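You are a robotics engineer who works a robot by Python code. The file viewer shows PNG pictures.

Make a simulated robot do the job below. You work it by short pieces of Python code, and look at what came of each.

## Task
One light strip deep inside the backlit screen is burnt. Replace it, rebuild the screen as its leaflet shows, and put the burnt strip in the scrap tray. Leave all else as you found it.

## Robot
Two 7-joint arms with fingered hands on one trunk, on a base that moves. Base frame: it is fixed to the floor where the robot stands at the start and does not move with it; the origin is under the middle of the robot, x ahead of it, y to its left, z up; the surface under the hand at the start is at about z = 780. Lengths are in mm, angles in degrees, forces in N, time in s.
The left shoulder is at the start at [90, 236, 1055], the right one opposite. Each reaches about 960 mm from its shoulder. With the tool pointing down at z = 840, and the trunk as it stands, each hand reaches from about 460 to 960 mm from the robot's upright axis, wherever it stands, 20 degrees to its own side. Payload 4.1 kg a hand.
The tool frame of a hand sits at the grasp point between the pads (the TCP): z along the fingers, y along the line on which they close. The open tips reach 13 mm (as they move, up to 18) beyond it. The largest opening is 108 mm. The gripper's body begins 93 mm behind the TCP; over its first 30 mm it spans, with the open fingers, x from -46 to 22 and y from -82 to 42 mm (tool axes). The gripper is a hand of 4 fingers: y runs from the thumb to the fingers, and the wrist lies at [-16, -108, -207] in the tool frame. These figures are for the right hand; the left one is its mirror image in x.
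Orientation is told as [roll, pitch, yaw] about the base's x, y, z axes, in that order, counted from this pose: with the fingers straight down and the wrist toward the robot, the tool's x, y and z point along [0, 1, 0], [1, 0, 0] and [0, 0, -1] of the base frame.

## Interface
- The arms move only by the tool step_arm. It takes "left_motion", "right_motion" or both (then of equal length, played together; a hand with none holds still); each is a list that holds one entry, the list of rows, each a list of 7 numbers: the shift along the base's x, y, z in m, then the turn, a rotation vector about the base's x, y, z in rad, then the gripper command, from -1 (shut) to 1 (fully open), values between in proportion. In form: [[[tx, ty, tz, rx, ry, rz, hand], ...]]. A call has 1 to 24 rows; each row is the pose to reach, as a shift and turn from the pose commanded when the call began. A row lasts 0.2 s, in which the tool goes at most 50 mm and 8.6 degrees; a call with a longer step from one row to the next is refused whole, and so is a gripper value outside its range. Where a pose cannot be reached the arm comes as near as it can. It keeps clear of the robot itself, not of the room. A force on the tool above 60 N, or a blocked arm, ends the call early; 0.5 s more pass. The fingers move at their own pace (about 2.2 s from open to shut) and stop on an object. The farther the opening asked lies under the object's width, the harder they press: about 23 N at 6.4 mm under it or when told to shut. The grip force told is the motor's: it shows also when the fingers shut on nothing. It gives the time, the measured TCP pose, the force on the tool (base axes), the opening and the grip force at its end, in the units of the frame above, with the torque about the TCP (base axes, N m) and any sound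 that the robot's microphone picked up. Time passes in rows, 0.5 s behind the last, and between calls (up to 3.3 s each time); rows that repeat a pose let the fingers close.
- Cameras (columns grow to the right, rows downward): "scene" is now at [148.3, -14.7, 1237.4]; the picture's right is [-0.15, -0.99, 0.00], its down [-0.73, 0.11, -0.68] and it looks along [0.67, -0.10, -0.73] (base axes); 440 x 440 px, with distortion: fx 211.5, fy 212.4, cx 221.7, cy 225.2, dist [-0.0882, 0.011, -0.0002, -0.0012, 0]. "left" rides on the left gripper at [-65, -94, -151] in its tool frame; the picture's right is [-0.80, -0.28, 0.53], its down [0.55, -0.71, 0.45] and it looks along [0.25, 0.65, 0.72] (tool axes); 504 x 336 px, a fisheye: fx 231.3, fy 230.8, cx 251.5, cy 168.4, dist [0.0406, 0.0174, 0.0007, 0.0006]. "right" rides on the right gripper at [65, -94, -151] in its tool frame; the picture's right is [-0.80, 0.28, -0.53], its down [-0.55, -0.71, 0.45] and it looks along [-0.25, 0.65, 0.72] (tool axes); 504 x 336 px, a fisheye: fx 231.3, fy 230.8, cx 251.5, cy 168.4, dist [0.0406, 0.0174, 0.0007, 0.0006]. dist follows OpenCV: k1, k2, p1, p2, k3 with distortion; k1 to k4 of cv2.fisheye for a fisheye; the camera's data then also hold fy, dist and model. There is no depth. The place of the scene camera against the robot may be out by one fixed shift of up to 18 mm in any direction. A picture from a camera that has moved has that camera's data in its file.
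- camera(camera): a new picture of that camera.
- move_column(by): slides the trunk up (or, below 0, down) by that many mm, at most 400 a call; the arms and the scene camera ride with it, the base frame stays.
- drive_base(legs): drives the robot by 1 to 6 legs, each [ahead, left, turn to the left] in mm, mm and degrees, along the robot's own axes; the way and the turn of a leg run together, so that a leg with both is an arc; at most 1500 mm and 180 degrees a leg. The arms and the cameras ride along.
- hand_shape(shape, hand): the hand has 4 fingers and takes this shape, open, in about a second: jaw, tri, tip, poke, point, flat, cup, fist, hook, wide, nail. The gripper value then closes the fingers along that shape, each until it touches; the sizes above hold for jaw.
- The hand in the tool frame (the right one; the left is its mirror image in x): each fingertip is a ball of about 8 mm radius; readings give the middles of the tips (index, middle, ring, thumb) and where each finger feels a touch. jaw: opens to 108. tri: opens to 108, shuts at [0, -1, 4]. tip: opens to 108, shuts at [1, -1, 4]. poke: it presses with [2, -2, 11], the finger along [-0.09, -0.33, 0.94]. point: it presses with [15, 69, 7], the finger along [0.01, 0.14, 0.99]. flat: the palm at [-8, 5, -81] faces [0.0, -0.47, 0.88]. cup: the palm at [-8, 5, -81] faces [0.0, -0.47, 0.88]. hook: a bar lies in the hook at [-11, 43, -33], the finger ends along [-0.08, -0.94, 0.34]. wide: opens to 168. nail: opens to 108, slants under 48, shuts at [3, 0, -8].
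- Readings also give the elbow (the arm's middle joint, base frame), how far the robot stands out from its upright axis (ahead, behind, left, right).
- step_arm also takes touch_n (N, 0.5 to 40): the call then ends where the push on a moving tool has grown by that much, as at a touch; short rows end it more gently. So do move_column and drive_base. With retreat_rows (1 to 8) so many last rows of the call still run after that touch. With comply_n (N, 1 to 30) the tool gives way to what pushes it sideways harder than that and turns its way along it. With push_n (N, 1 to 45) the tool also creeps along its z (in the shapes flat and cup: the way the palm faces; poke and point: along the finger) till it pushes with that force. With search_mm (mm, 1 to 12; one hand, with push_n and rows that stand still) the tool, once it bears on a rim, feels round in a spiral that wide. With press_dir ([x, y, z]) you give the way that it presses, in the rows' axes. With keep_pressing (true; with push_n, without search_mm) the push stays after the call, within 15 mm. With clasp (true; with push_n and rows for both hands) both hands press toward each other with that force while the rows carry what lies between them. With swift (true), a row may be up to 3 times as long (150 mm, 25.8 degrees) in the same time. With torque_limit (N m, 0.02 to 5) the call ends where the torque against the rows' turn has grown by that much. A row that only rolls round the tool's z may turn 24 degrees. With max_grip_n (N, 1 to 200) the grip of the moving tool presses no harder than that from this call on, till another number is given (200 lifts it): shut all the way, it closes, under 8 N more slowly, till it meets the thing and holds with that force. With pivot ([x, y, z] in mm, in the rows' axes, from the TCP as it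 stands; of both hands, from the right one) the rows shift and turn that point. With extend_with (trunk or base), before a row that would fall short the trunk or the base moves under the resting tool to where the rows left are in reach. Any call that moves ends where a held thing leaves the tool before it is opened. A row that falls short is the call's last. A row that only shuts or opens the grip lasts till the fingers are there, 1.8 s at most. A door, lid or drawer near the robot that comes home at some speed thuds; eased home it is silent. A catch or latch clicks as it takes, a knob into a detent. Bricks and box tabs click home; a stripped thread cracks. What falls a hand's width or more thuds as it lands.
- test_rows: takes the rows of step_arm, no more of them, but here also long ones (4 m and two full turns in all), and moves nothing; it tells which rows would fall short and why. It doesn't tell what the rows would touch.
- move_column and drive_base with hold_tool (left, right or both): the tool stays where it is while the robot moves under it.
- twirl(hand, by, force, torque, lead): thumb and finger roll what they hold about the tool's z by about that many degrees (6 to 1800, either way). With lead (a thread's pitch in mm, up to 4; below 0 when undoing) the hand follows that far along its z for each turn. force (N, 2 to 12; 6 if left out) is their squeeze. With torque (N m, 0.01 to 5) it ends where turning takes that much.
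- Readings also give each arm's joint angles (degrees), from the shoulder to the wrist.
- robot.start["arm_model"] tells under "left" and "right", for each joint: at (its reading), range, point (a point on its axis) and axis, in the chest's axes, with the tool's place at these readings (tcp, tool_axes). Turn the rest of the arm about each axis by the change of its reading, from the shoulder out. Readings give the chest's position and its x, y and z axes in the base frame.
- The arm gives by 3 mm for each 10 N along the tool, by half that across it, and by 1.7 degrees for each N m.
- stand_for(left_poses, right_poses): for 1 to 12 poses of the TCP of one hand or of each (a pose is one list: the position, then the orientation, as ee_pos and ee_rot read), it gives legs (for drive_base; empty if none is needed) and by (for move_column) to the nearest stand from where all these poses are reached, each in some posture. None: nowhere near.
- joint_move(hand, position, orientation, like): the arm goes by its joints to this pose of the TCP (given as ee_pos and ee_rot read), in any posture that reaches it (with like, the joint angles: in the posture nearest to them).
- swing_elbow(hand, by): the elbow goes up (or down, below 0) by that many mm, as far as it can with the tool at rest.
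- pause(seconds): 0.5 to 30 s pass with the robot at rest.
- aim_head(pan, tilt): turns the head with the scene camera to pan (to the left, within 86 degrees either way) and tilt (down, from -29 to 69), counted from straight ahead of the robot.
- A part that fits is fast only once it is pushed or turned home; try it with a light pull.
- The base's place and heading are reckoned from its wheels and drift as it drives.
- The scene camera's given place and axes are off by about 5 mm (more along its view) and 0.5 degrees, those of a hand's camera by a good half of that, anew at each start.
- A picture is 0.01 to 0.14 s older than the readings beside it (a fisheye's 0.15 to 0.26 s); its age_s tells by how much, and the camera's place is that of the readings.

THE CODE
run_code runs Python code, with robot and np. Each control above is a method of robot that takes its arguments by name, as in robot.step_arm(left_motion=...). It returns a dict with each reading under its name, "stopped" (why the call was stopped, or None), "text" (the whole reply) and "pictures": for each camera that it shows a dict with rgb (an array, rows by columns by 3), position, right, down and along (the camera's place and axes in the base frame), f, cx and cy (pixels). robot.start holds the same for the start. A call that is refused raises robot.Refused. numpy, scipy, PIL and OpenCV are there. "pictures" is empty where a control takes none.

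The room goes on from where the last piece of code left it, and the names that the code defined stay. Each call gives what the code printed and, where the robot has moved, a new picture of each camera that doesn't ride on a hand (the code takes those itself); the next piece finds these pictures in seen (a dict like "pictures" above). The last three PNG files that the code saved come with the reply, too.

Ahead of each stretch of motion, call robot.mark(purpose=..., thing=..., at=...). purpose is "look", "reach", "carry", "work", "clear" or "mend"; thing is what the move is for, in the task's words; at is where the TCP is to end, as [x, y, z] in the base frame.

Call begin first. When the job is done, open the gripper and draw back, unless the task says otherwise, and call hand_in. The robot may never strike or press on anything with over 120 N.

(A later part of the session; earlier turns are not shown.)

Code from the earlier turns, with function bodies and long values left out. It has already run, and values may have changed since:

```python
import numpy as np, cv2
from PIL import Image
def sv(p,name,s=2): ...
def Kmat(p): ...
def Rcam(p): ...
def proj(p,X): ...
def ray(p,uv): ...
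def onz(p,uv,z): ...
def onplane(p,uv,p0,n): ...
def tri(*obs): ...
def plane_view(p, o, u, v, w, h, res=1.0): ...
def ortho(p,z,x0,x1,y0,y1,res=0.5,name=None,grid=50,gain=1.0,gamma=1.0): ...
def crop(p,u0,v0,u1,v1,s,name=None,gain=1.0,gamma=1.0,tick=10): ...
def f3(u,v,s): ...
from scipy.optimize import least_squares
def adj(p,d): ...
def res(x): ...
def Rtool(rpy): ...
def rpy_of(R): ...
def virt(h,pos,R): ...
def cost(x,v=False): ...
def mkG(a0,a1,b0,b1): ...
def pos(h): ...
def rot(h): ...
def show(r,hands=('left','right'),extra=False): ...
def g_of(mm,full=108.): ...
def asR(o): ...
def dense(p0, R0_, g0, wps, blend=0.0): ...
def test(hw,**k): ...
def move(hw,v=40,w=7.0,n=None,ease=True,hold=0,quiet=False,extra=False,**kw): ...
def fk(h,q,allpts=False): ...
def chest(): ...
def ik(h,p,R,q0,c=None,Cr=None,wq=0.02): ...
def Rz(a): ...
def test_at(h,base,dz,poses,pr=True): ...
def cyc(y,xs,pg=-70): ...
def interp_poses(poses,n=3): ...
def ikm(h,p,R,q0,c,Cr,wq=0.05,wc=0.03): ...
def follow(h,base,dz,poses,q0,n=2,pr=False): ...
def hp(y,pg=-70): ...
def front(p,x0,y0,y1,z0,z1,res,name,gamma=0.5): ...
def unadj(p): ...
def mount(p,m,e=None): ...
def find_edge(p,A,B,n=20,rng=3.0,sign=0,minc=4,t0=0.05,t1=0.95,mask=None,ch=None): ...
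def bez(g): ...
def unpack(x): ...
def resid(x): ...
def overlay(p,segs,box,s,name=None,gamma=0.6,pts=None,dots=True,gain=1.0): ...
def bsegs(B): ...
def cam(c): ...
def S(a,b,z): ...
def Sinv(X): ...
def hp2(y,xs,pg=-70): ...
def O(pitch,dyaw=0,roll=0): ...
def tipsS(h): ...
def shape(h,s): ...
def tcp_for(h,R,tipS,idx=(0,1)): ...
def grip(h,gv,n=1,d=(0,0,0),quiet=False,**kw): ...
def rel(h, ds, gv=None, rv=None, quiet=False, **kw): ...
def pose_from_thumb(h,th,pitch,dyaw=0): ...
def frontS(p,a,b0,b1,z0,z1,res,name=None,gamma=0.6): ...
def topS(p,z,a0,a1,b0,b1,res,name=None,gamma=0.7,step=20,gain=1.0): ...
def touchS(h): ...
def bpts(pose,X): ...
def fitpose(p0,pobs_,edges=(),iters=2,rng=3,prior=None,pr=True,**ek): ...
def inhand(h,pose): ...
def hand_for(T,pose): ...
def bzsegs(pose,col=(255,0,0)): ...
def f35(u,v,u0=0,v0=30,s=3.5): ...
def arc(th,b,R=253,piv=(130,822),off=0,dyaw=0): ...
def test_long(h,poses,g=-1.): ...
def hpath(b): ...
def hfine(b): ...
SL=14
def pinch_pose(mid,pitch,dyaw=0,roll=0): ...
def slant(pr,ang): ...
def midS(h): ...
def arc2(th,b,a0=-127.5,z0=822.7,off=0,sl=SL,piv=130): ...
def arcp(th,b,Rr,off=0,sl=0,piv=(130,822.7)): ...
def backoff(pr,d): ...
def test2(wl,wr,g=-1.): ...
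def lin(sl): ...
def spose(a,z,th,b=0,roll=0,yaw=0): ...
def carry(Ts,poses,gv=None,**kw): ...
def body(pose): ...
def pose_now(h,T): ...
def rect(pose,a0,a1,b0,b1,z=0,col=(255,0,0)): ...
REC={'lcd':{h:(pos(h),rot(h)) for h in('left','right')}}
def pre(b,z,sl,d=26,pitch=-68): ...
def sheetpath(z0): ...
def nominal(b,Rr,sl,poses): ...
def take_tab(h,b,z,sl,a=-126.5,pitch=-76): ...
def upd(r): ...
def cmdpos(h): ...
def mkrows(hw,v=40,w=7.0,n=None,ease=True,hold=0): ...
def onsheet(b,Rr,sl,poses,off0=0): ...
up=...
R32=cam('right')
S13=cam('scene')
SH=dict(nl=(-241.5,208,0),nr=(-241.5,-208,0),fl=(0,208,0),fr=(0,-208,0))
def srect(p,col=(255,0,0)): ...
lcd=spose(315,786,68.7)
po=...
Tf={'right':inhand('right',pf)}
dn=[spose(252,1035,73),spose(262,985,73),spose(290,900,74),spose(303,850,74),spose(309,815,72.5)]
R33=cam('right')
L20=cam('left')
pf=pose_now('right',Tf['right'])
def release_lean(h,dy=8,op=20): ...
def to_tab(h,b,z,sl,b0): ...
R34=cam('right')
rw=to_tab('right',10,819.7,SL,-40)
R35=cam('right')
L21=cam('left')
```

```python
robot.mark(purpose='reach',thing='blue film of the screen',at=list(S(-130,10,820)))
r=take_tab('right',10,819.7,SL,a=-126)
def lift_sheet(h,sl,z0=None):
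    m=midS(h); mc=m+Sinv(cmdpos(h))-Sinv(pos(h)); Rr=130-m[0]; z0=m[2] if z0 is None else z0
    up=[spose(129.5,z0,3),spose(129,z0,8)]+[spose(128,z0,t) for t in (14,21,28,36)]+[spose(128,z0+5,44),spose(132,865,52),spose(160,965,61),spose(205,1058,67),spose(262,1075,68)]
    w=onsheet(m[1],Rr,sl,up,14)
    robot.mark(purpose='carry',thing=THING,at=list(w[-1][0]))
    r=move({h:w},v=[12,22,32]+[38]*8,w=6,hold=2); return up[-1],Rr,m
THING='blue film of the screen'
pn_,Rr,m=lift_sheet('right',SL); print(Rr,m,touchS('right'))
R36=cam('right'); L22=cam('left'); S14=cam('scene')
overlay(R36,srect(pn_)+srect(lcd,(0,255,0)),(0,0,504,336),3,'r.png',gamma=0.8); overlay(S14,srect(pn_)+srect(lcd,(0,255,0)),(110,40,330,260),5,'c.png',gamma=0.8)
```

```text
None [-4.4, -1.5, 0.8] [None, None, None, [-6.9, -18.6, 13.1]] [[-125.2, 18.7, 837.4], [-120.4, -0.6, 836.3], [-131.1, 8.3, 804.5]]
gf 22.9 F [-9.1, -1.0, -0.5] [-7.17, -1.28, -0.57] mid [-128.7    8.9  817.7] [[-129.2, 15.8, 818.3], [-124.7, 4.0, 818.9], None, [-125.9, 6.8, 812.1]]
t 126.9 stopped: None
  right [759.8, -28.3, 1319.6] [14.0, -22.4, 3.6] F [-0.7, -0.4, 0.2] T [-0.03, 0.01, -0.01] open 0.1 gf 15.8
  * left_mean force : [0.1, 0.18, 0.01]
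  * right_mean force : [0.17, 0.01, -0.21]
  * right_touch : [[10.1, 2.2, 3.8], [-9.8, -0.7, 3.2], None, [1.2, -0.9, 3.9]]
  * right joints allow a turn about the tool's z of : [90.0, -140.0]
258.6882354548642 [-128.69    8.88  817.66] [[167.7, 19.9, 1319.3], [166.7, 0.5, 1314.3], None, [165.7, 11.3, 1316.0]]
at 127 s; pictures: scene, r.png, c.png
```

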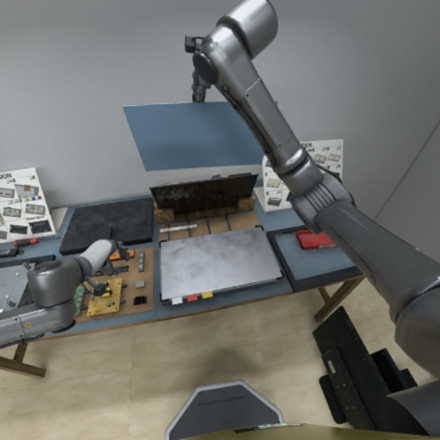

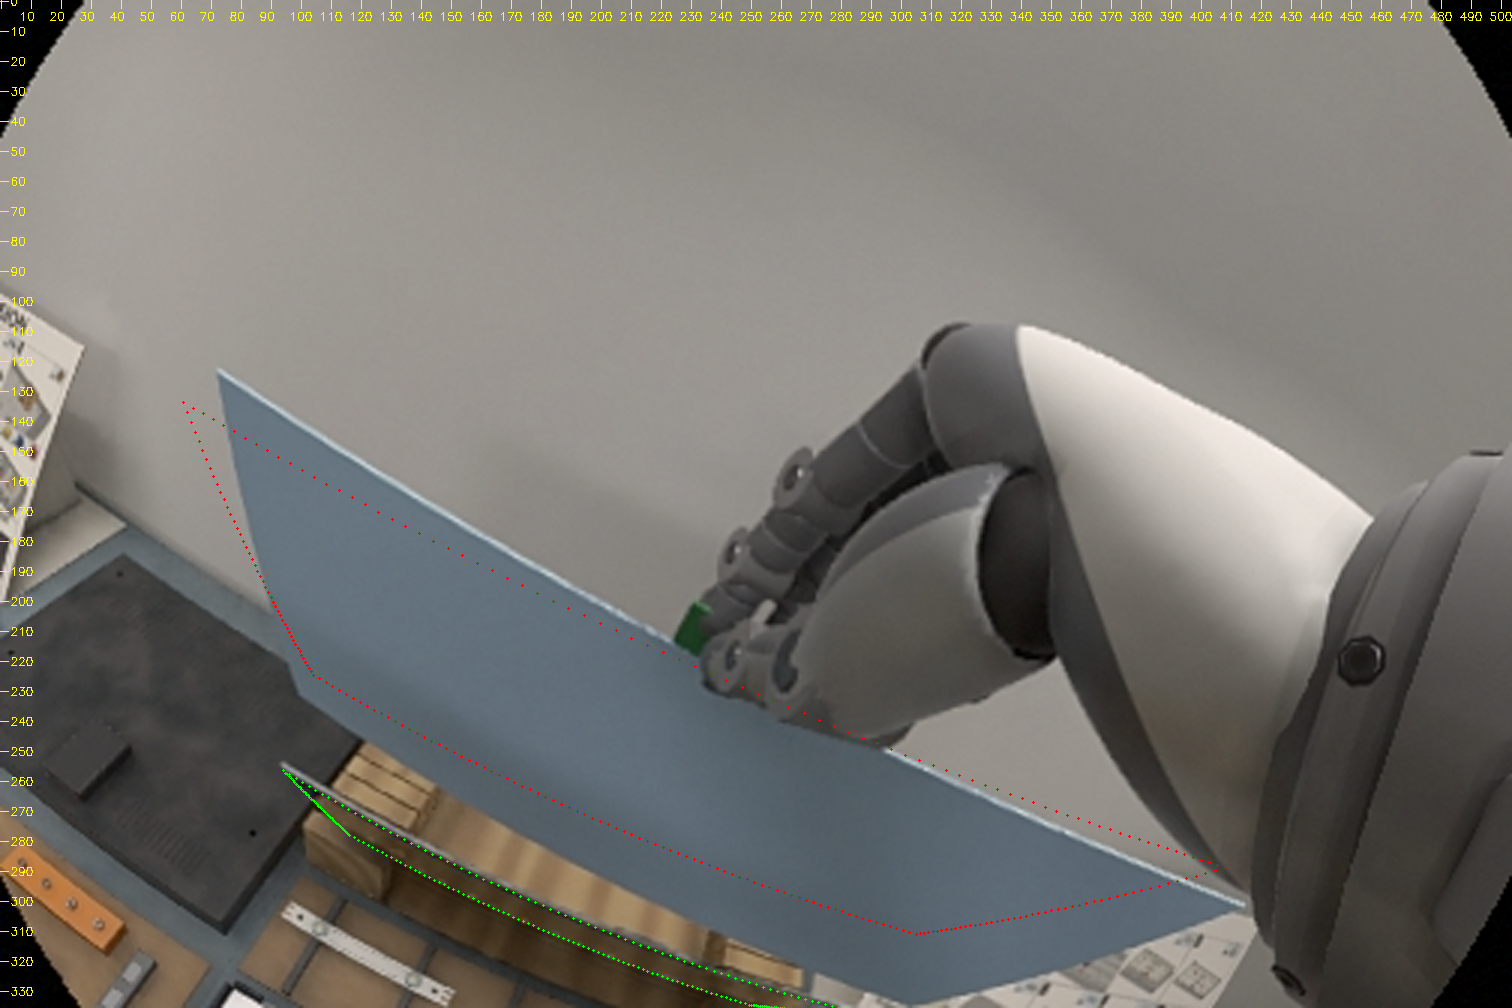

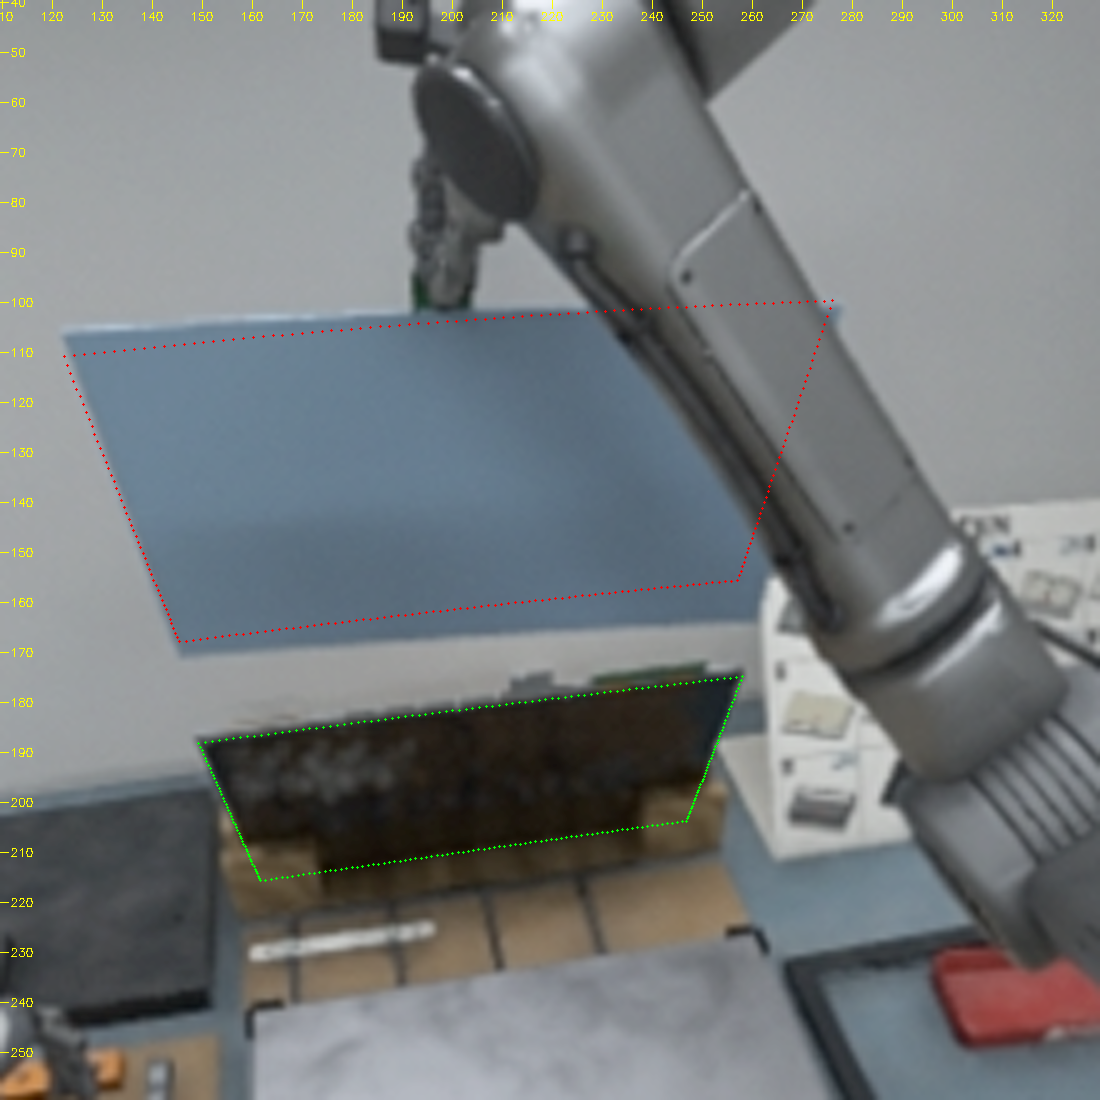

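```python
po=[(R36,SH['nl'],f3(218,372,3)),(R36,SH['fl'],f3(300,695,3)),(R36,SH['nr'],f3(1246,907,3)),(S14,SH['nl'],(122,106.3)),(S14,SH['fl'],(145.7,171)),(S14,SH['nr'],(278,101))]
def sedges(p,which='nlfr',**k):
    d={'n':(SH['nl'],SH['nr']),'l':(SH['nl'],SH['fl']),'f':(SH['fl'],SH['fr']),'r':(SH['nr'],SH['fr'])}
    return [(p,*d[c],k) for c in which]
pf=fitpose(pn_,po,sedges(R36,'lfr')+sedges(S14,'lf',t1=.8),rng=3)
Tf={'right':inhand('right',pf)}
def put_path(extra=0): return [spose(252,1045,73),spose(264,990,73.5),spose(291,900,74),spose(304,850,74),spose(310,818+extra,72.5)]
dn=put_path(2)
robot.mark(purpose='carry',thing=THING,at=list(hand_for(Tf['right'],dn[-1])[0]))
r=carry(Tf,dn,v=[20,30,30,25,15],w=4,hold=1)
R37=cam('right'); L23=cam('left'); pf=pose_now('right',Tf['right']); print(pf)
overlay(R37,srect(pf)+srect(lcd,(0,255,0)),(0,80,440,336),3.4,'r.png',gamma=0.8); overlay(L23,srect(pf)+srect(lcd,(0,255,0)),(170,0,400,170),6,'l.png',gamma=0.7)
```

```text
pose [ 228.3   -0.3 1071.     0.8   75.7   -4.9] rms 0.44
 pts [[-1.3, -2.4], [-0.4, -0.7], [-0.3, -0.8], [-0.3, -0.8], [-0.2, -0.4], [0.3, -0.4]]
 edges [(16, 0.1), (19, -0.0), (15, 0.1), (20, -0.1), (20, 0.1)]
t 130.0 stopped: None
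  right [827.0, -26.8, 1066.3] [12.7, -25.5, 9.0] F [-0.5, 0.2, -0.8] T [0.02, 0.03, 0.01] open 0.1 gf 15.7
  * right_touch : [[10.5, 1.1, 4.4], [-9.6, -0.9, 2.6], None, [1.5, -0.6, 4.1]]
  * right joints allow a turn about the tool's z of : [120.0, -100.0]
[309.86  -1.29 821.69  -0.14  72.54  -0.  ]
at 130 s; pictures: scene, r.png, l.png
```

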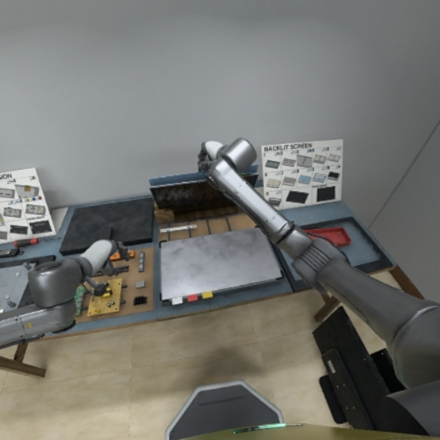

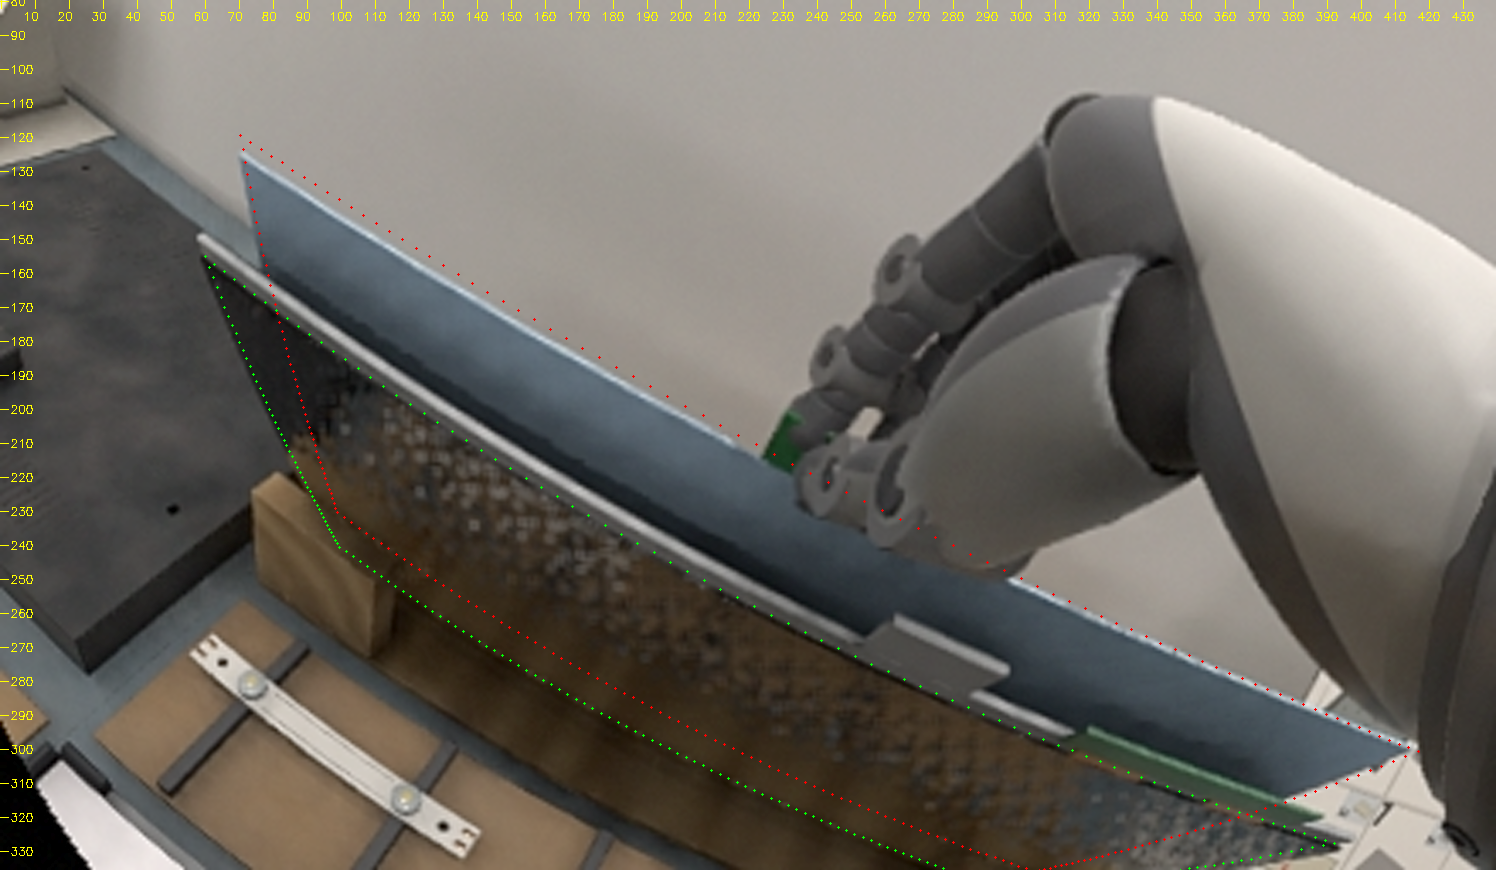

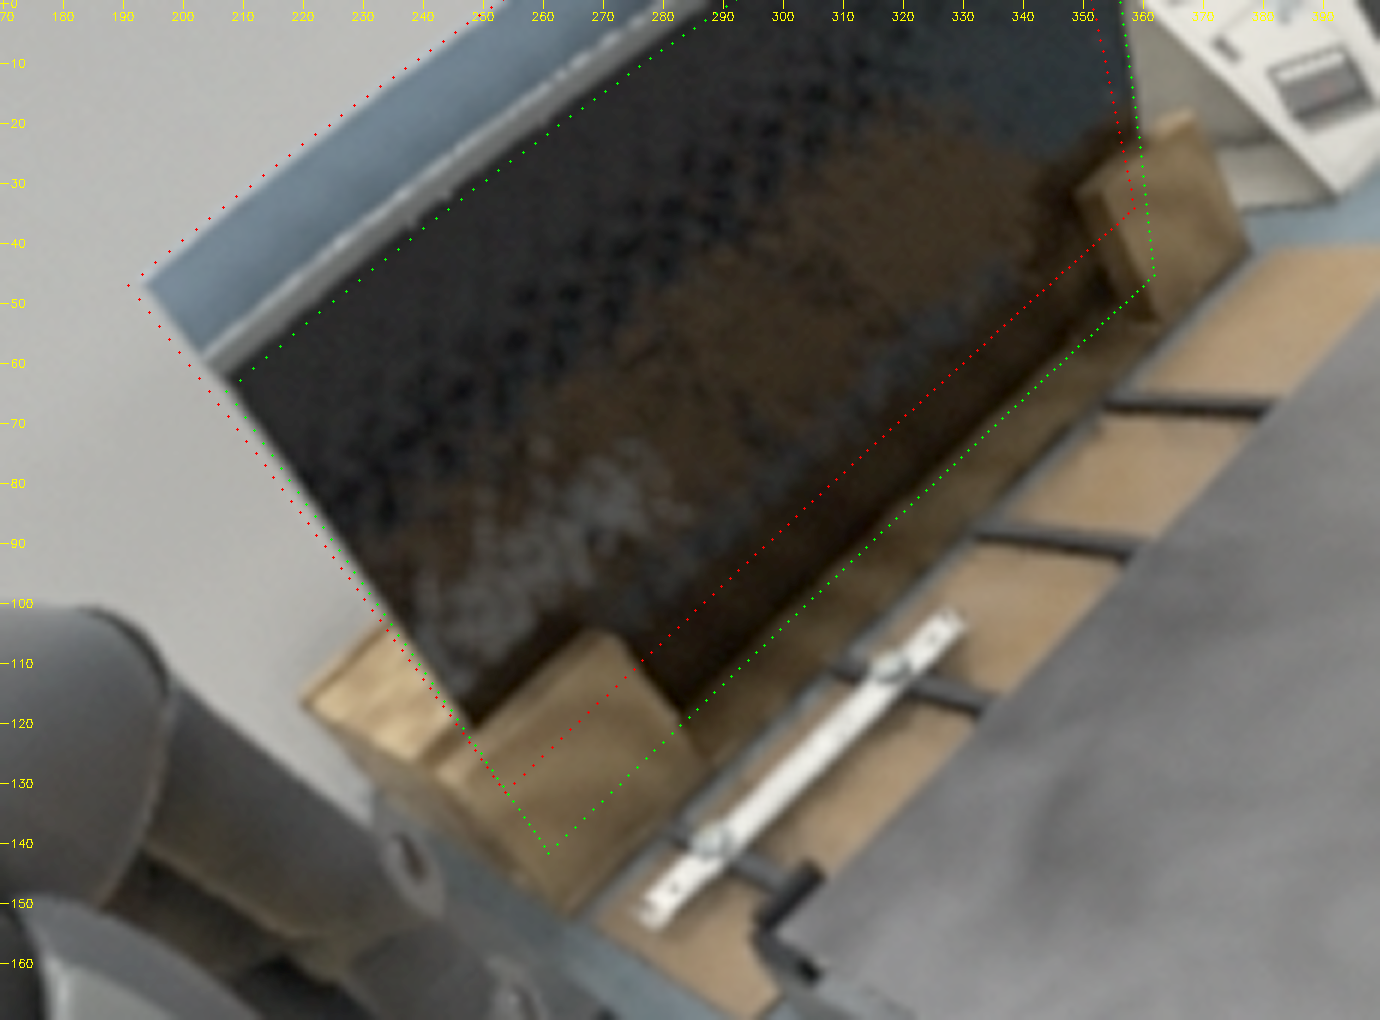

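```python
def seat_lean(h,Ts,zexp,rest_a):
    r=carry(Ts,[spose(313,zexp+5,70.5),spose(316,zexp-10,69.8)],v=[7,3],ease=False,touch_n=2.2,quiet=True)
    m=midS(h); print(r['stopped'] and 'touch',pose_now(h,Ts[h]).round(1),m.round(1))
    return (m[0]-(rest_a-(m[2]-786)*0.39))*0.93
dy=seat_lean('right',Tf,803,319.5); print(dy)
robot.mark(purpose='clear',thing=THING,at=list(pos('right')))
release_lean('right',dy=float(np.clip(dy,0,12))); REC['blue']=(pos('right'),rot('right'))
R38=cam('right'); crop(R38,0,80,440,336,3.4,'r.png',gamma=0.8,tick=20)
rw=to_tab('right',60,818.3,SL,10)
test({'right':rw},v=45,w=7.5)
```

```text
touch [312.9   1.7 802.    0.4  70.5   0.1] [ 226.8    9.2 1040.3]
5.979809132949073
released 19.5 None [ 222.9    6.8 1038.8]
13 rows; every row is in reach
right fingertips at the last pose, as now bent (base frame): [[444.0, 14.0, 836.0], [450.0, -4.0, 836.0], [389.0, -40.0, 828.0], [436.0, 3.0, 801.0]]
at 134 s; pictures: scene, r.png
```

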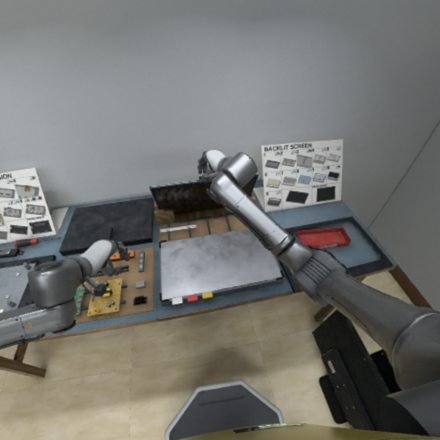

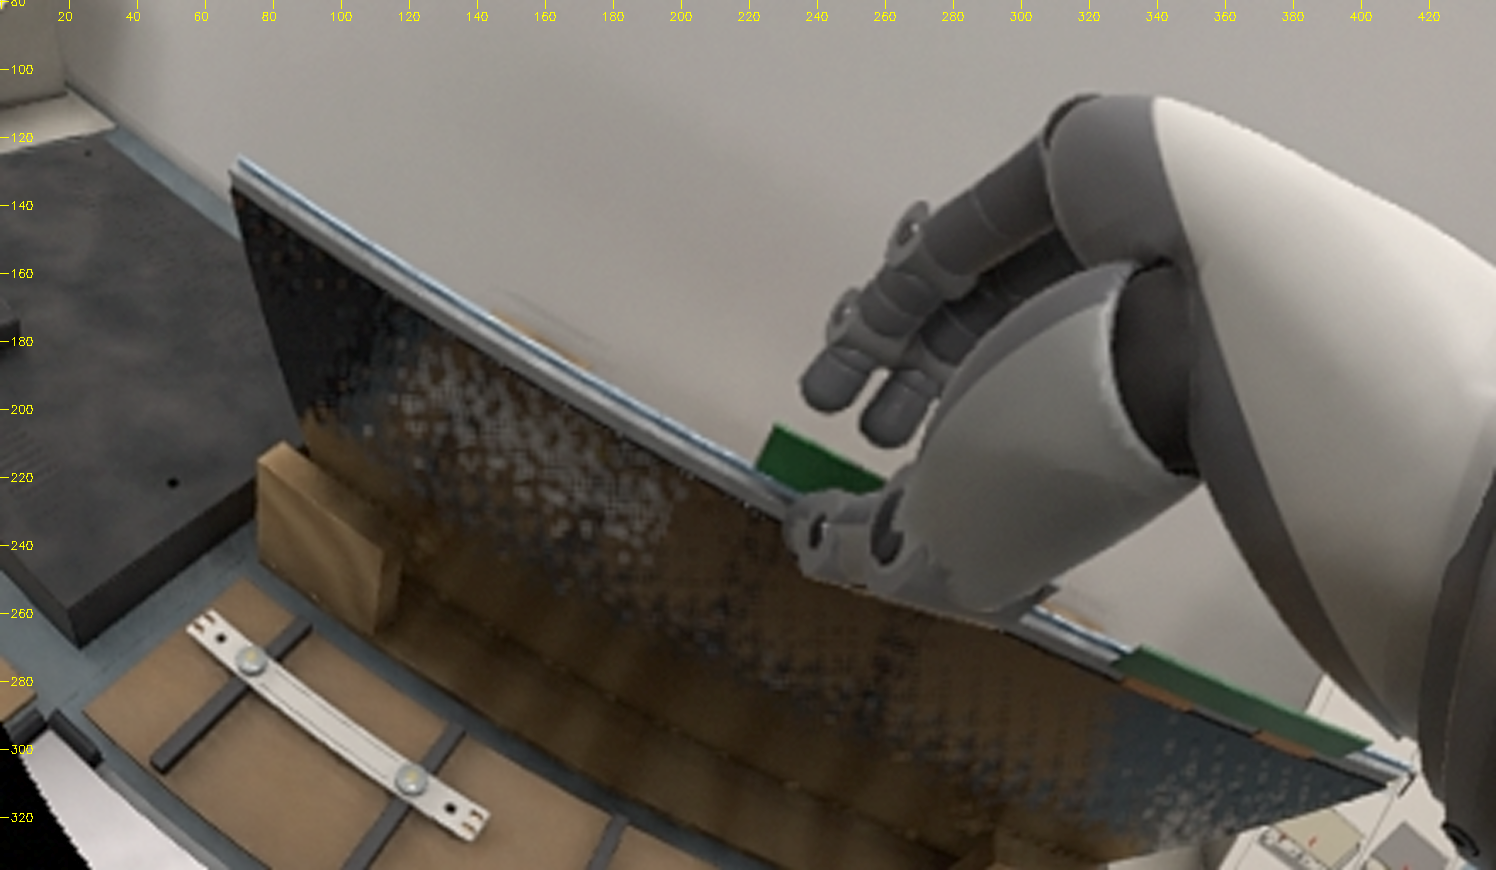

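```python
THING='grey prism film of the screen'
robot.mark(purpose='reach',thing=THING,at=list(rw[-1][0]))
r=move({'right':rw},v=[25,45,45,40,22],w=7.5,hold=1,extra=True); print(tipsS('right'))
R39=cam('right'); L24=cam('left'); frontS(R39,-134,-190,200,790,850,0.27,'c.png')
up=[spose(129.5,818,3),spose(129,818,8)]+[spose(128,818,t) for t in (14,21,28,36)]+[spose(128,823,44),spose(132,865,52),spose(160,965,61),spose(205,1058,67),spose(262,1075,68)]
for sl in (14,24): test_long('right',[slant(pinch_pose((-128,60,818.3),-76),sl)]+onsheet(60,258,sl,up+[spose(p[0]+30,p[2]+12,p[4]-7) for p in put_path()],14))
```

```text
t 137.4 stopped: None
  right [439.6, 4.5, 820.8] [14.9, -73.1, 2.9] F [-1.2, -0.3, -0.9] T [-0.02, 0.01, -0.01] open 16.7 gf 0.0
    tips [[9.7, 15.1, 3.6], [-8.7, 15.3, 4.5], [-28.0, -7.7, -60.0], [0.7, -16.9, 3.7]] q [-0.1, 19.5, -58.7, 77.5, -126.8, -62.3, 146.0] elb [85.1, -342.5, 922.9]
  * right joints allow a turn about the tool's z of : [60.0, -150.0]
[[-147.    71.3  835. ]
 [-141.8   53.7  833.5]
 [-203.7   19.   828.2]
 [-154.1   62.7  803.6]]
every row is in reach
every row is in reach
at 137 s; pictures: scene, c.png
```

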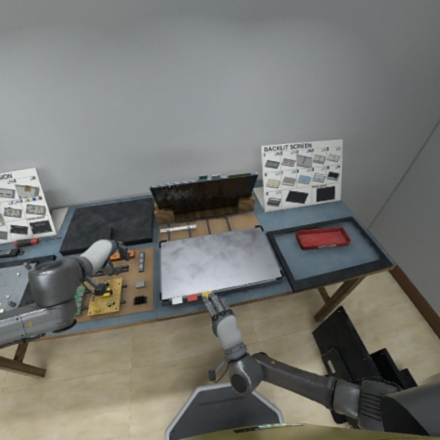

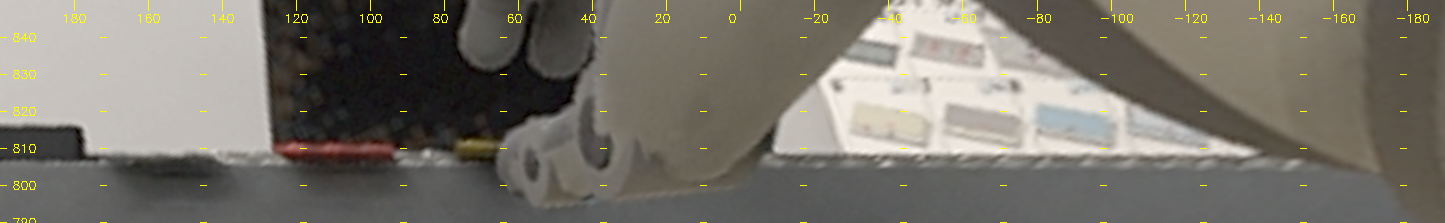

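```python
R40=cam('right'); print(R39['position'],R40['position'],R39['along'],R40['along'],R39['age_s'],R40['age_s'])
Image.fromarray(np.vstack([frontS(R39,-134,-190,200,790,850,0.27),frontS(R40,-134,-190,200,790,850,0.27)])).save('c.png')
```

```text
[256.9   18.08 778.77] [256.9   18.08 778.77] [ 0.92 -0.02  0.4 ] [ 0.92 -0.02  0.4 ] 0.24 0.24
at 137 s; pictures: c.png
```

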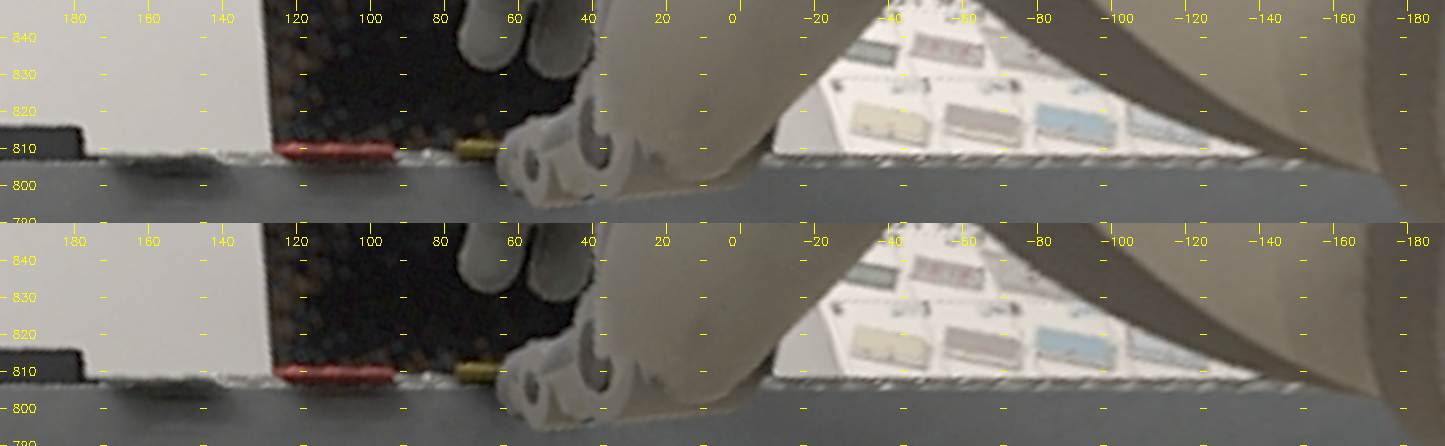

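```python
def settle(s=0.5): return upd(robot.pause(seconds=s))
settle(); R40=cam('right'); frontS(R40,-134,-190,200,790,850,0.27,'d.png'); print(midS('right'))
r=take_tab('right',60,817.6,SL,a=-128.3)
pn_,Rr,m=lift_sheet('right',SL); print(Rr,m,touchS('right'))
R41=cam('right'); L25=cam('left'); S15=cam('scene')
overlay(R41,srect(pn_)+srect(lcd,(0,255,0)),(0,0,504,336),3,'r.png',gamma=0.8); overlay(S15,srect(pn_)+srect(lcd,(0,255,0)),(110,40,330,320),4,'c.png',gamma=0.8)
```

```text
[-149.37   62.51  818.92]
None [0.5, 0.1, 0.0] None [[-127.0, 67.6, 833.4], [-121.8, 50.0, 832.4], [-132.5, 58.8, 801.9]]
gf 22.9 F [0.6, -1.1, 2.8] [0.04, 0.17, 0.74] mid [-129.9   61.9  816. ] [[-130.3, 71.6, 816.2], [-124.5, 55.1, 816.4], None, [-131.7, 61.6, 815.2]]
t 146.7 stopped: None
  right [753.7, 23.1, 1319.8] [14.2, -22.2, 3.3] F [-0.4, -0.6, 0.1] T [-0.05, 0.02, -0.02] open 0.2 gf 22.7
  * left_mean force : [0.04, 0.09, 0.3]
  * right_mean force : [0.23, 0.02, -0.05]
  * right_touch : [[10.8, 0.1, 3.1], [-10.3, 0.8, 3.0], None, [2.0, -1.1, 3.3]]
  * right joints allow a turn about the tool's z of : [80.0, -130.0]
259.86201446096015 [-129.86   61.88  815.99] [[162.5, 72.1, 1319.5], [165.0, 51.6, 1315.1], None, [162.2, 63.6, 1316.9]]
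at 147 s; pictures: scene, d.png, r.png, c.png
```

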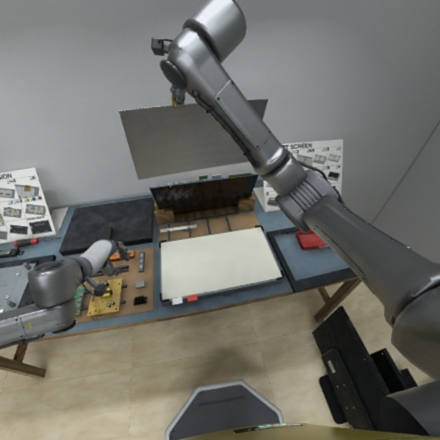

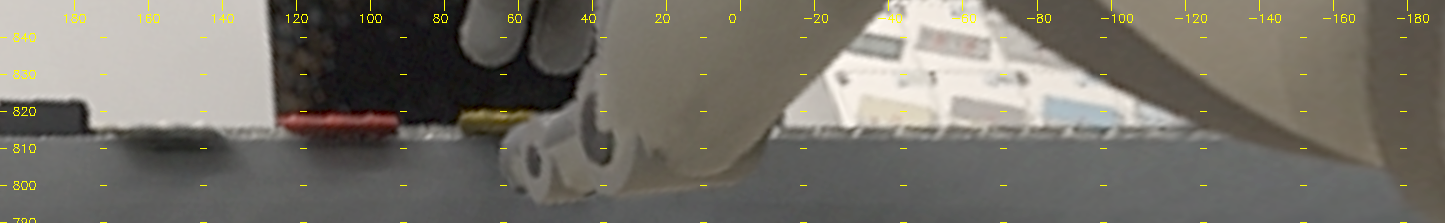

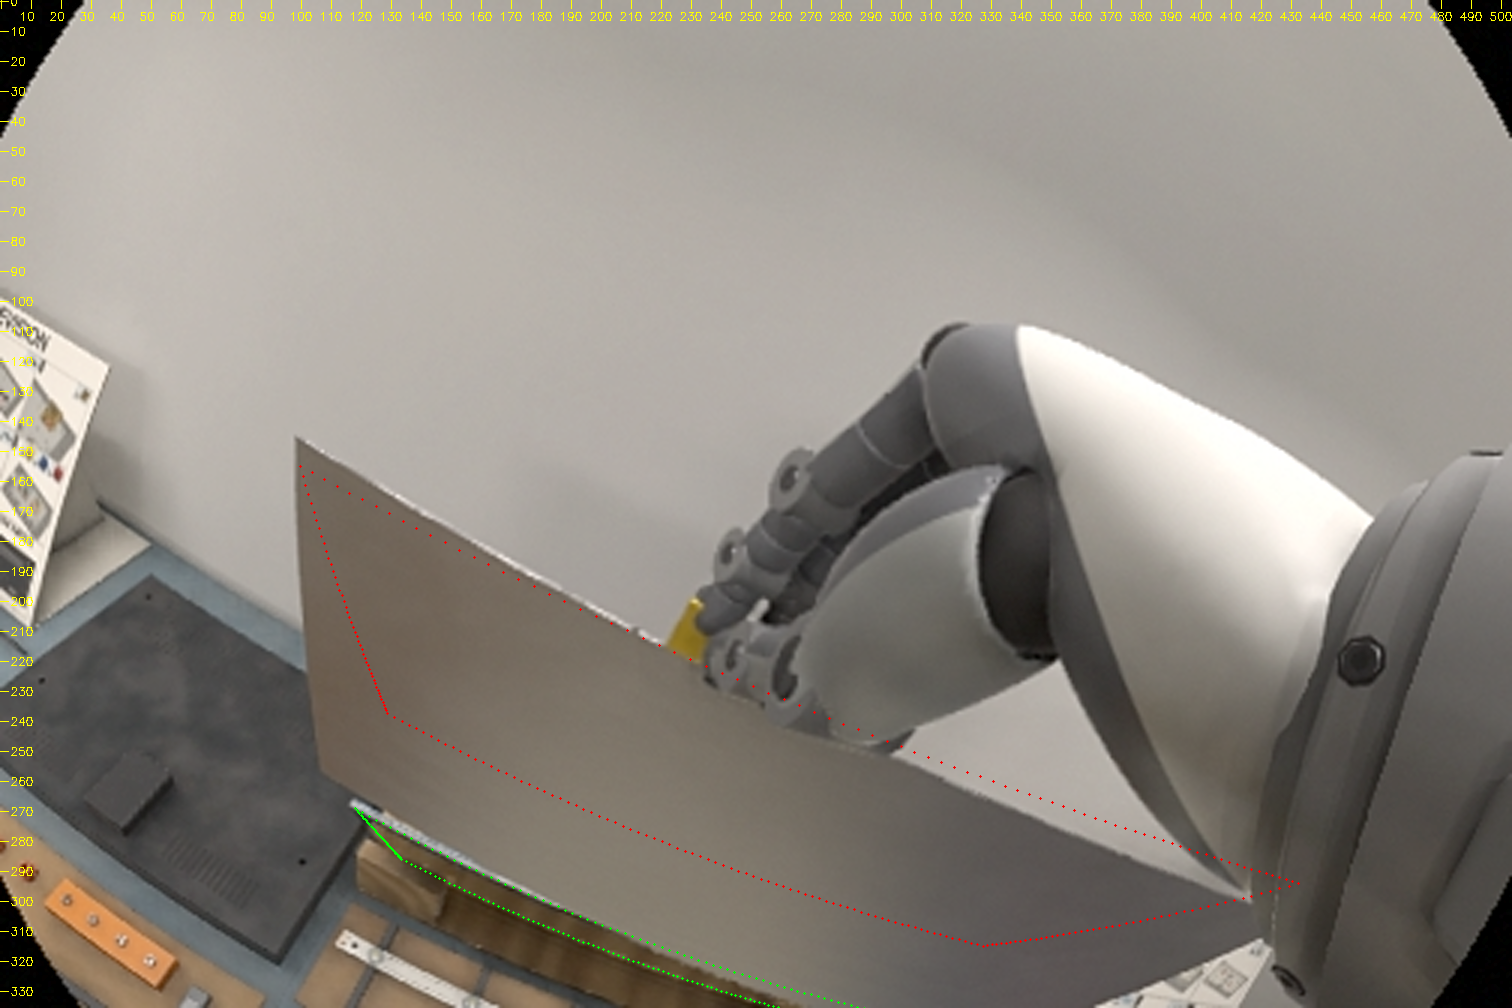

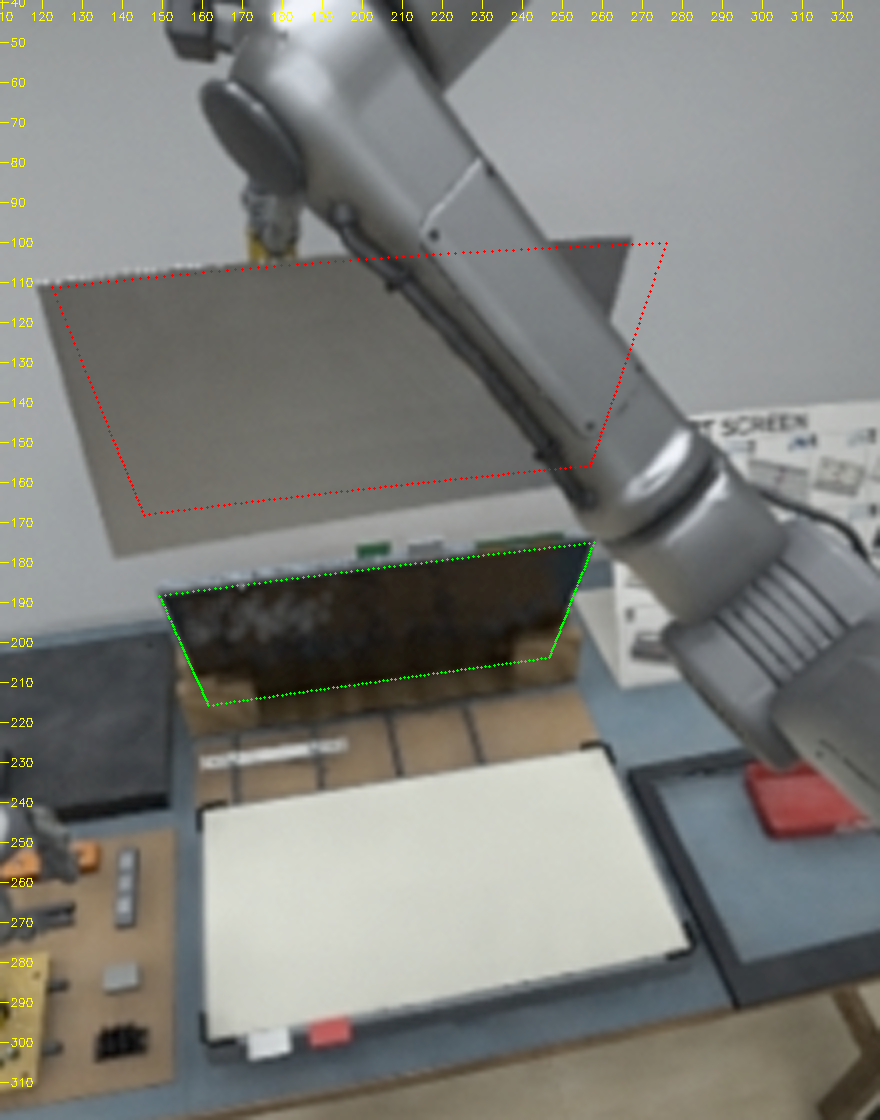

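```python
po=[(R41,SH['nl'],f3(296,437,3)),(R41,SH['fl'],f3(320,769,3)),(S15,SH['nl'],(118.7,110.5)),(S15,SH['fl'],(138,179)),(S15,SH['nr'],(267,98.3))]
pf=fitpose(pn_,po,sedges(R41,'l')+sedges(R41,'n',t1=.3)+sedges(S15,'lf',t1=.8)+sedges(S15,'r',t1=.3),rng=3)
Tf={'right':inhand('right',pf)}
dn=[spose(254,1060,76),spose(266,995,74.5),spose(292,900,74.5),spose(305,850,74),spose(311,822,72.5)]
robot.mark(purpose='carry',thing=THING,at=list(hand_for(Tf['right'],dn[-1])[0]))
r=carry(Tf,dn,v=[20,30,30,25,15],w=4,hold=1)
R42=cam('right'); L26=cam('left'); pf=pose_now('right',Tf['right']); print(pf)
overlay(R42,srect(pf)+srect(lcd,(0,255,0)),(0,80,440,336),3.4,'r.png',gamma=0.8); overlay(L26,srect(pf)+srect(lcd,(0,255,0)),(170,0,400,170),6,'l.png',gamma=0.7)
```

```text
pose [ 242.4   30.7 1047.7    3.7   78.6    3.7] rms 1.12
 pts [[-0.6, 1.9], [-1.3, -9.7], [0.1, 0.8], [-0.5, -1.2], [-1.3, 8.3]]
 edges [(20, 0.0), (9, -0.1), (20, -0.0), (12, 0.6), (15, -0.1)]
t 150.0 stopped: None
  right [797.7, 16.7, 1083.5] [10.4, -28.3, 0.9] F [0.5, 0.3, 0.4] T [0.03, 0.03, -0.02] open 0.2 gf 23.1
  * right_touch : [[9.0, 1.4, 2.7], [-8.6, 0.2, 1.7], None, [0.5, -1.4, 4.4]]
  * right joints allow a turn about the tool's z of : [130.0, -150.0]
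[311.01  -1.47 823.74  -0.11  72.7   -0.17]
at 150 s; pictures: scene, r.png, l.png
```

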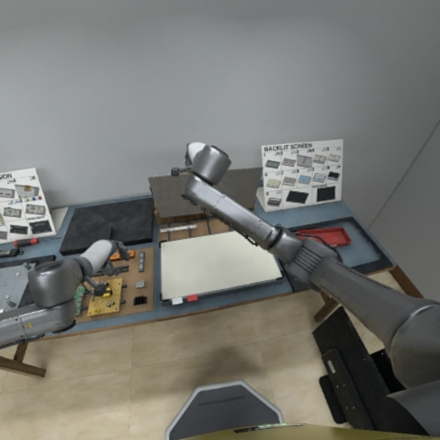

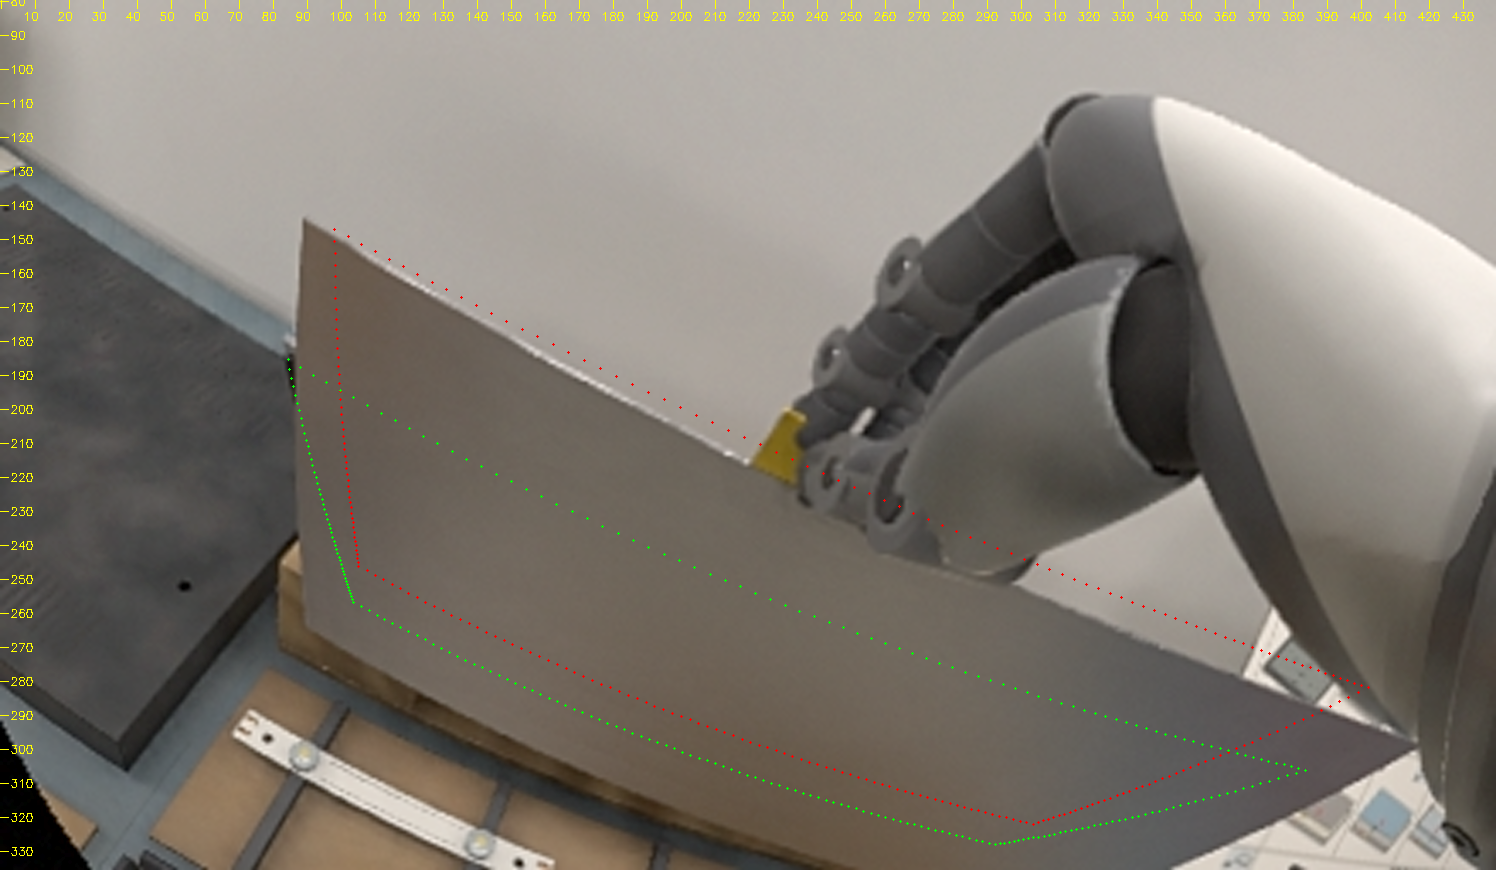

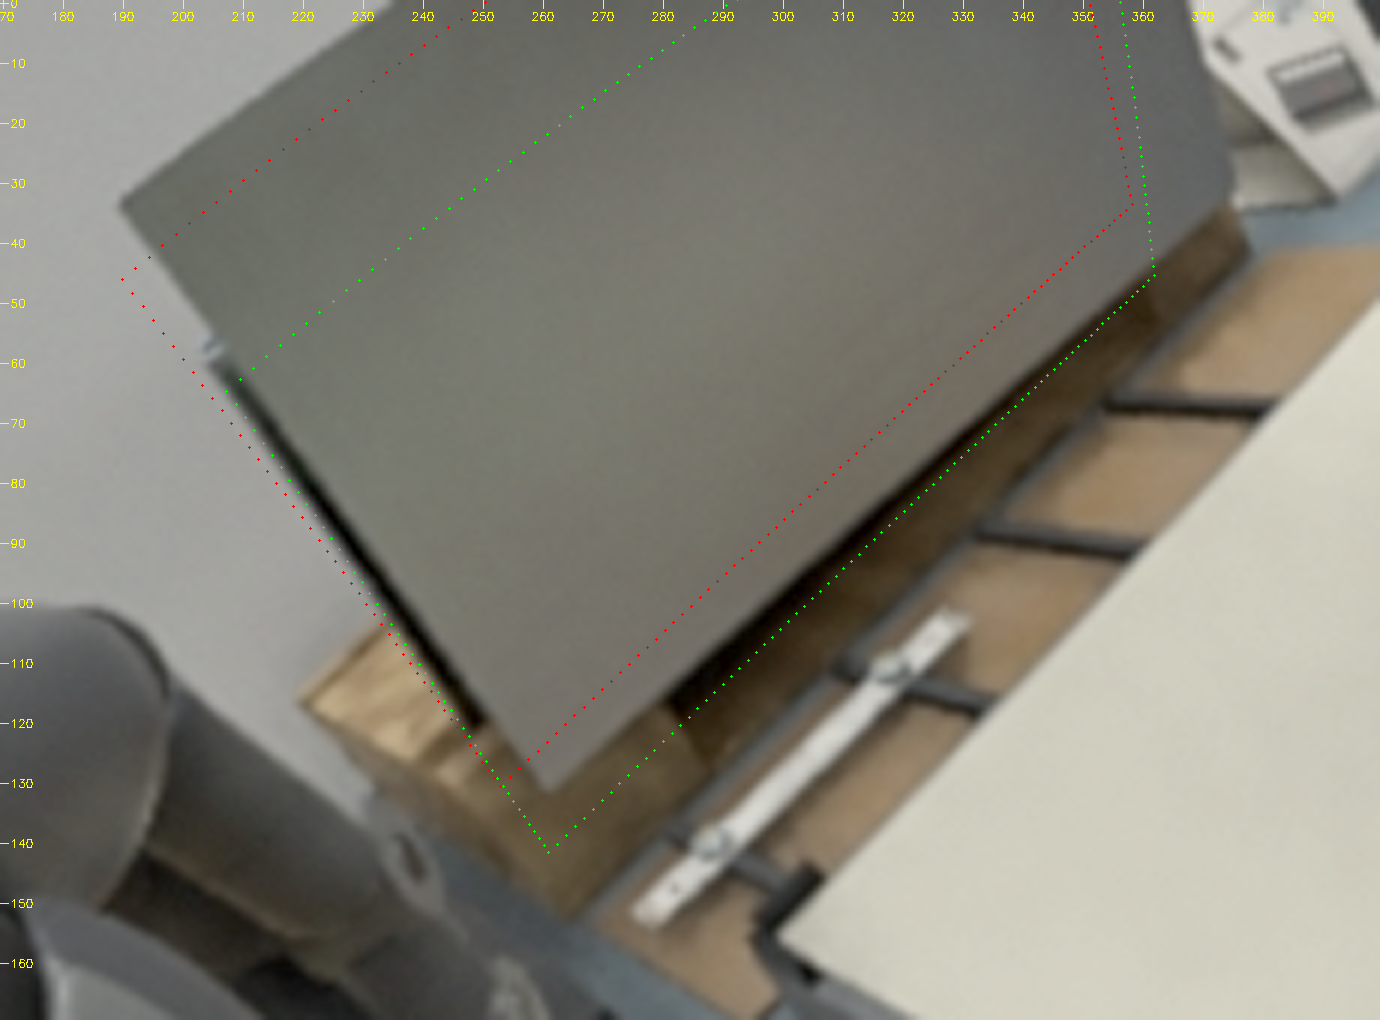

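```python
def fit_held(h,p0,btab,po,edges=(),rng=3,Rr=259,pr=True):
    pm=S(*midS(h)); x=np.array(p0,float); EO_=[]
    def f(x):
        R,t=body(x); l=R.T@(pm-t)
        r=[(l[0]+Rr)/2.5,(l[1]-btab)/3,l[2]/1.5]
        for p,X,uv in po: r+=list((proj(p,bpts(x,X))-uv)/(0.8 if not EO_ else 1.2))
        for p,A,B_,ts,uv,nn in EO_: r+=list(((proj(p,bpts(x,A+(B_-A)*ts[:,None]))-uv)*nn).sum(1)/1.0)
        return np.array(r)
    x=least_squares(f,x).x
    for it in range(2 if edges else 0):
        EO_=[]
        for e in edges:
            p,A,B_=e[:3]; A=np.array(A,float);B_=np.array(B_,float)
            o=find_edge(p,bpts(x,A),bpts(x,B_),rng=rng if it==0 else 2,**e[3])
            if o: EO_.append((p,A,B_,np.array([k[0] for k in o]),np.array([k[1] for k in o]),np.array([k[2] for k in o])))
        x=least_squares(f,x,loss='soft_l1').x
    R,t=body(x); res_=[(proj(p,bpts(x,X))-uv).round(1).tolist() for p,X,uv in po]
    if pr: print('pose',x.round(1),'pinch in sheet',(R.T@(pm-t)).round(1),'pts',res_,'edges',[(len(ts),round(float(np.median(((proj(p,bpts(x,A+(B_-A)*ts[:,None]))-uv)*nn).sum(1))),1)) for p,A,B_,ts,uv,nn in EO_])
    return x,(np.abs(res_).max() if po else 0)
def fc(u,v,s,u0,v0): return ((u+.5)/s-.5+u0,(v+.5)/s-.5+v0)
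settle(); R42=cam('right'); L26=cam('left'); S16=cam('scene')
po=[(R42,SH['nl'],fc(304,218,3.4,0,80)),(R42,SH['fl'],fc(308,628,3.4,0,80)),(L26,SH['nl'],fc(118,205,6,170,0)),(L26,SH['fl'],fc(549,791,6,170,0)),(L26,SH['fr'],fc(1236,205,6,170,0))]
pf,e=fit_held('right',spose(260,830,78),60,po)
overlay(R42,srect(pf)+srect(lcd,(0,255,0)),(0,80,440,336),3.4,'r.png',gamma=0.8); overlay(S16,srect(pf)+srect(lcd,(0,255,0)),(130,140,290,250),8,'c.png',gamma=0.8)
```

```text
pose [254.4  -3.  826.4   1.6  79.2  -1.3] pinch in sheet [-258.1   59.9   -0.5] pts [[0.1, 0.3], [-0.5, -0.8], [0.5, -0.2], [-0.1, 1.0], [0.3, -1.0]] edges []
at 150 s; pictures: scene, r.png, c.png
```

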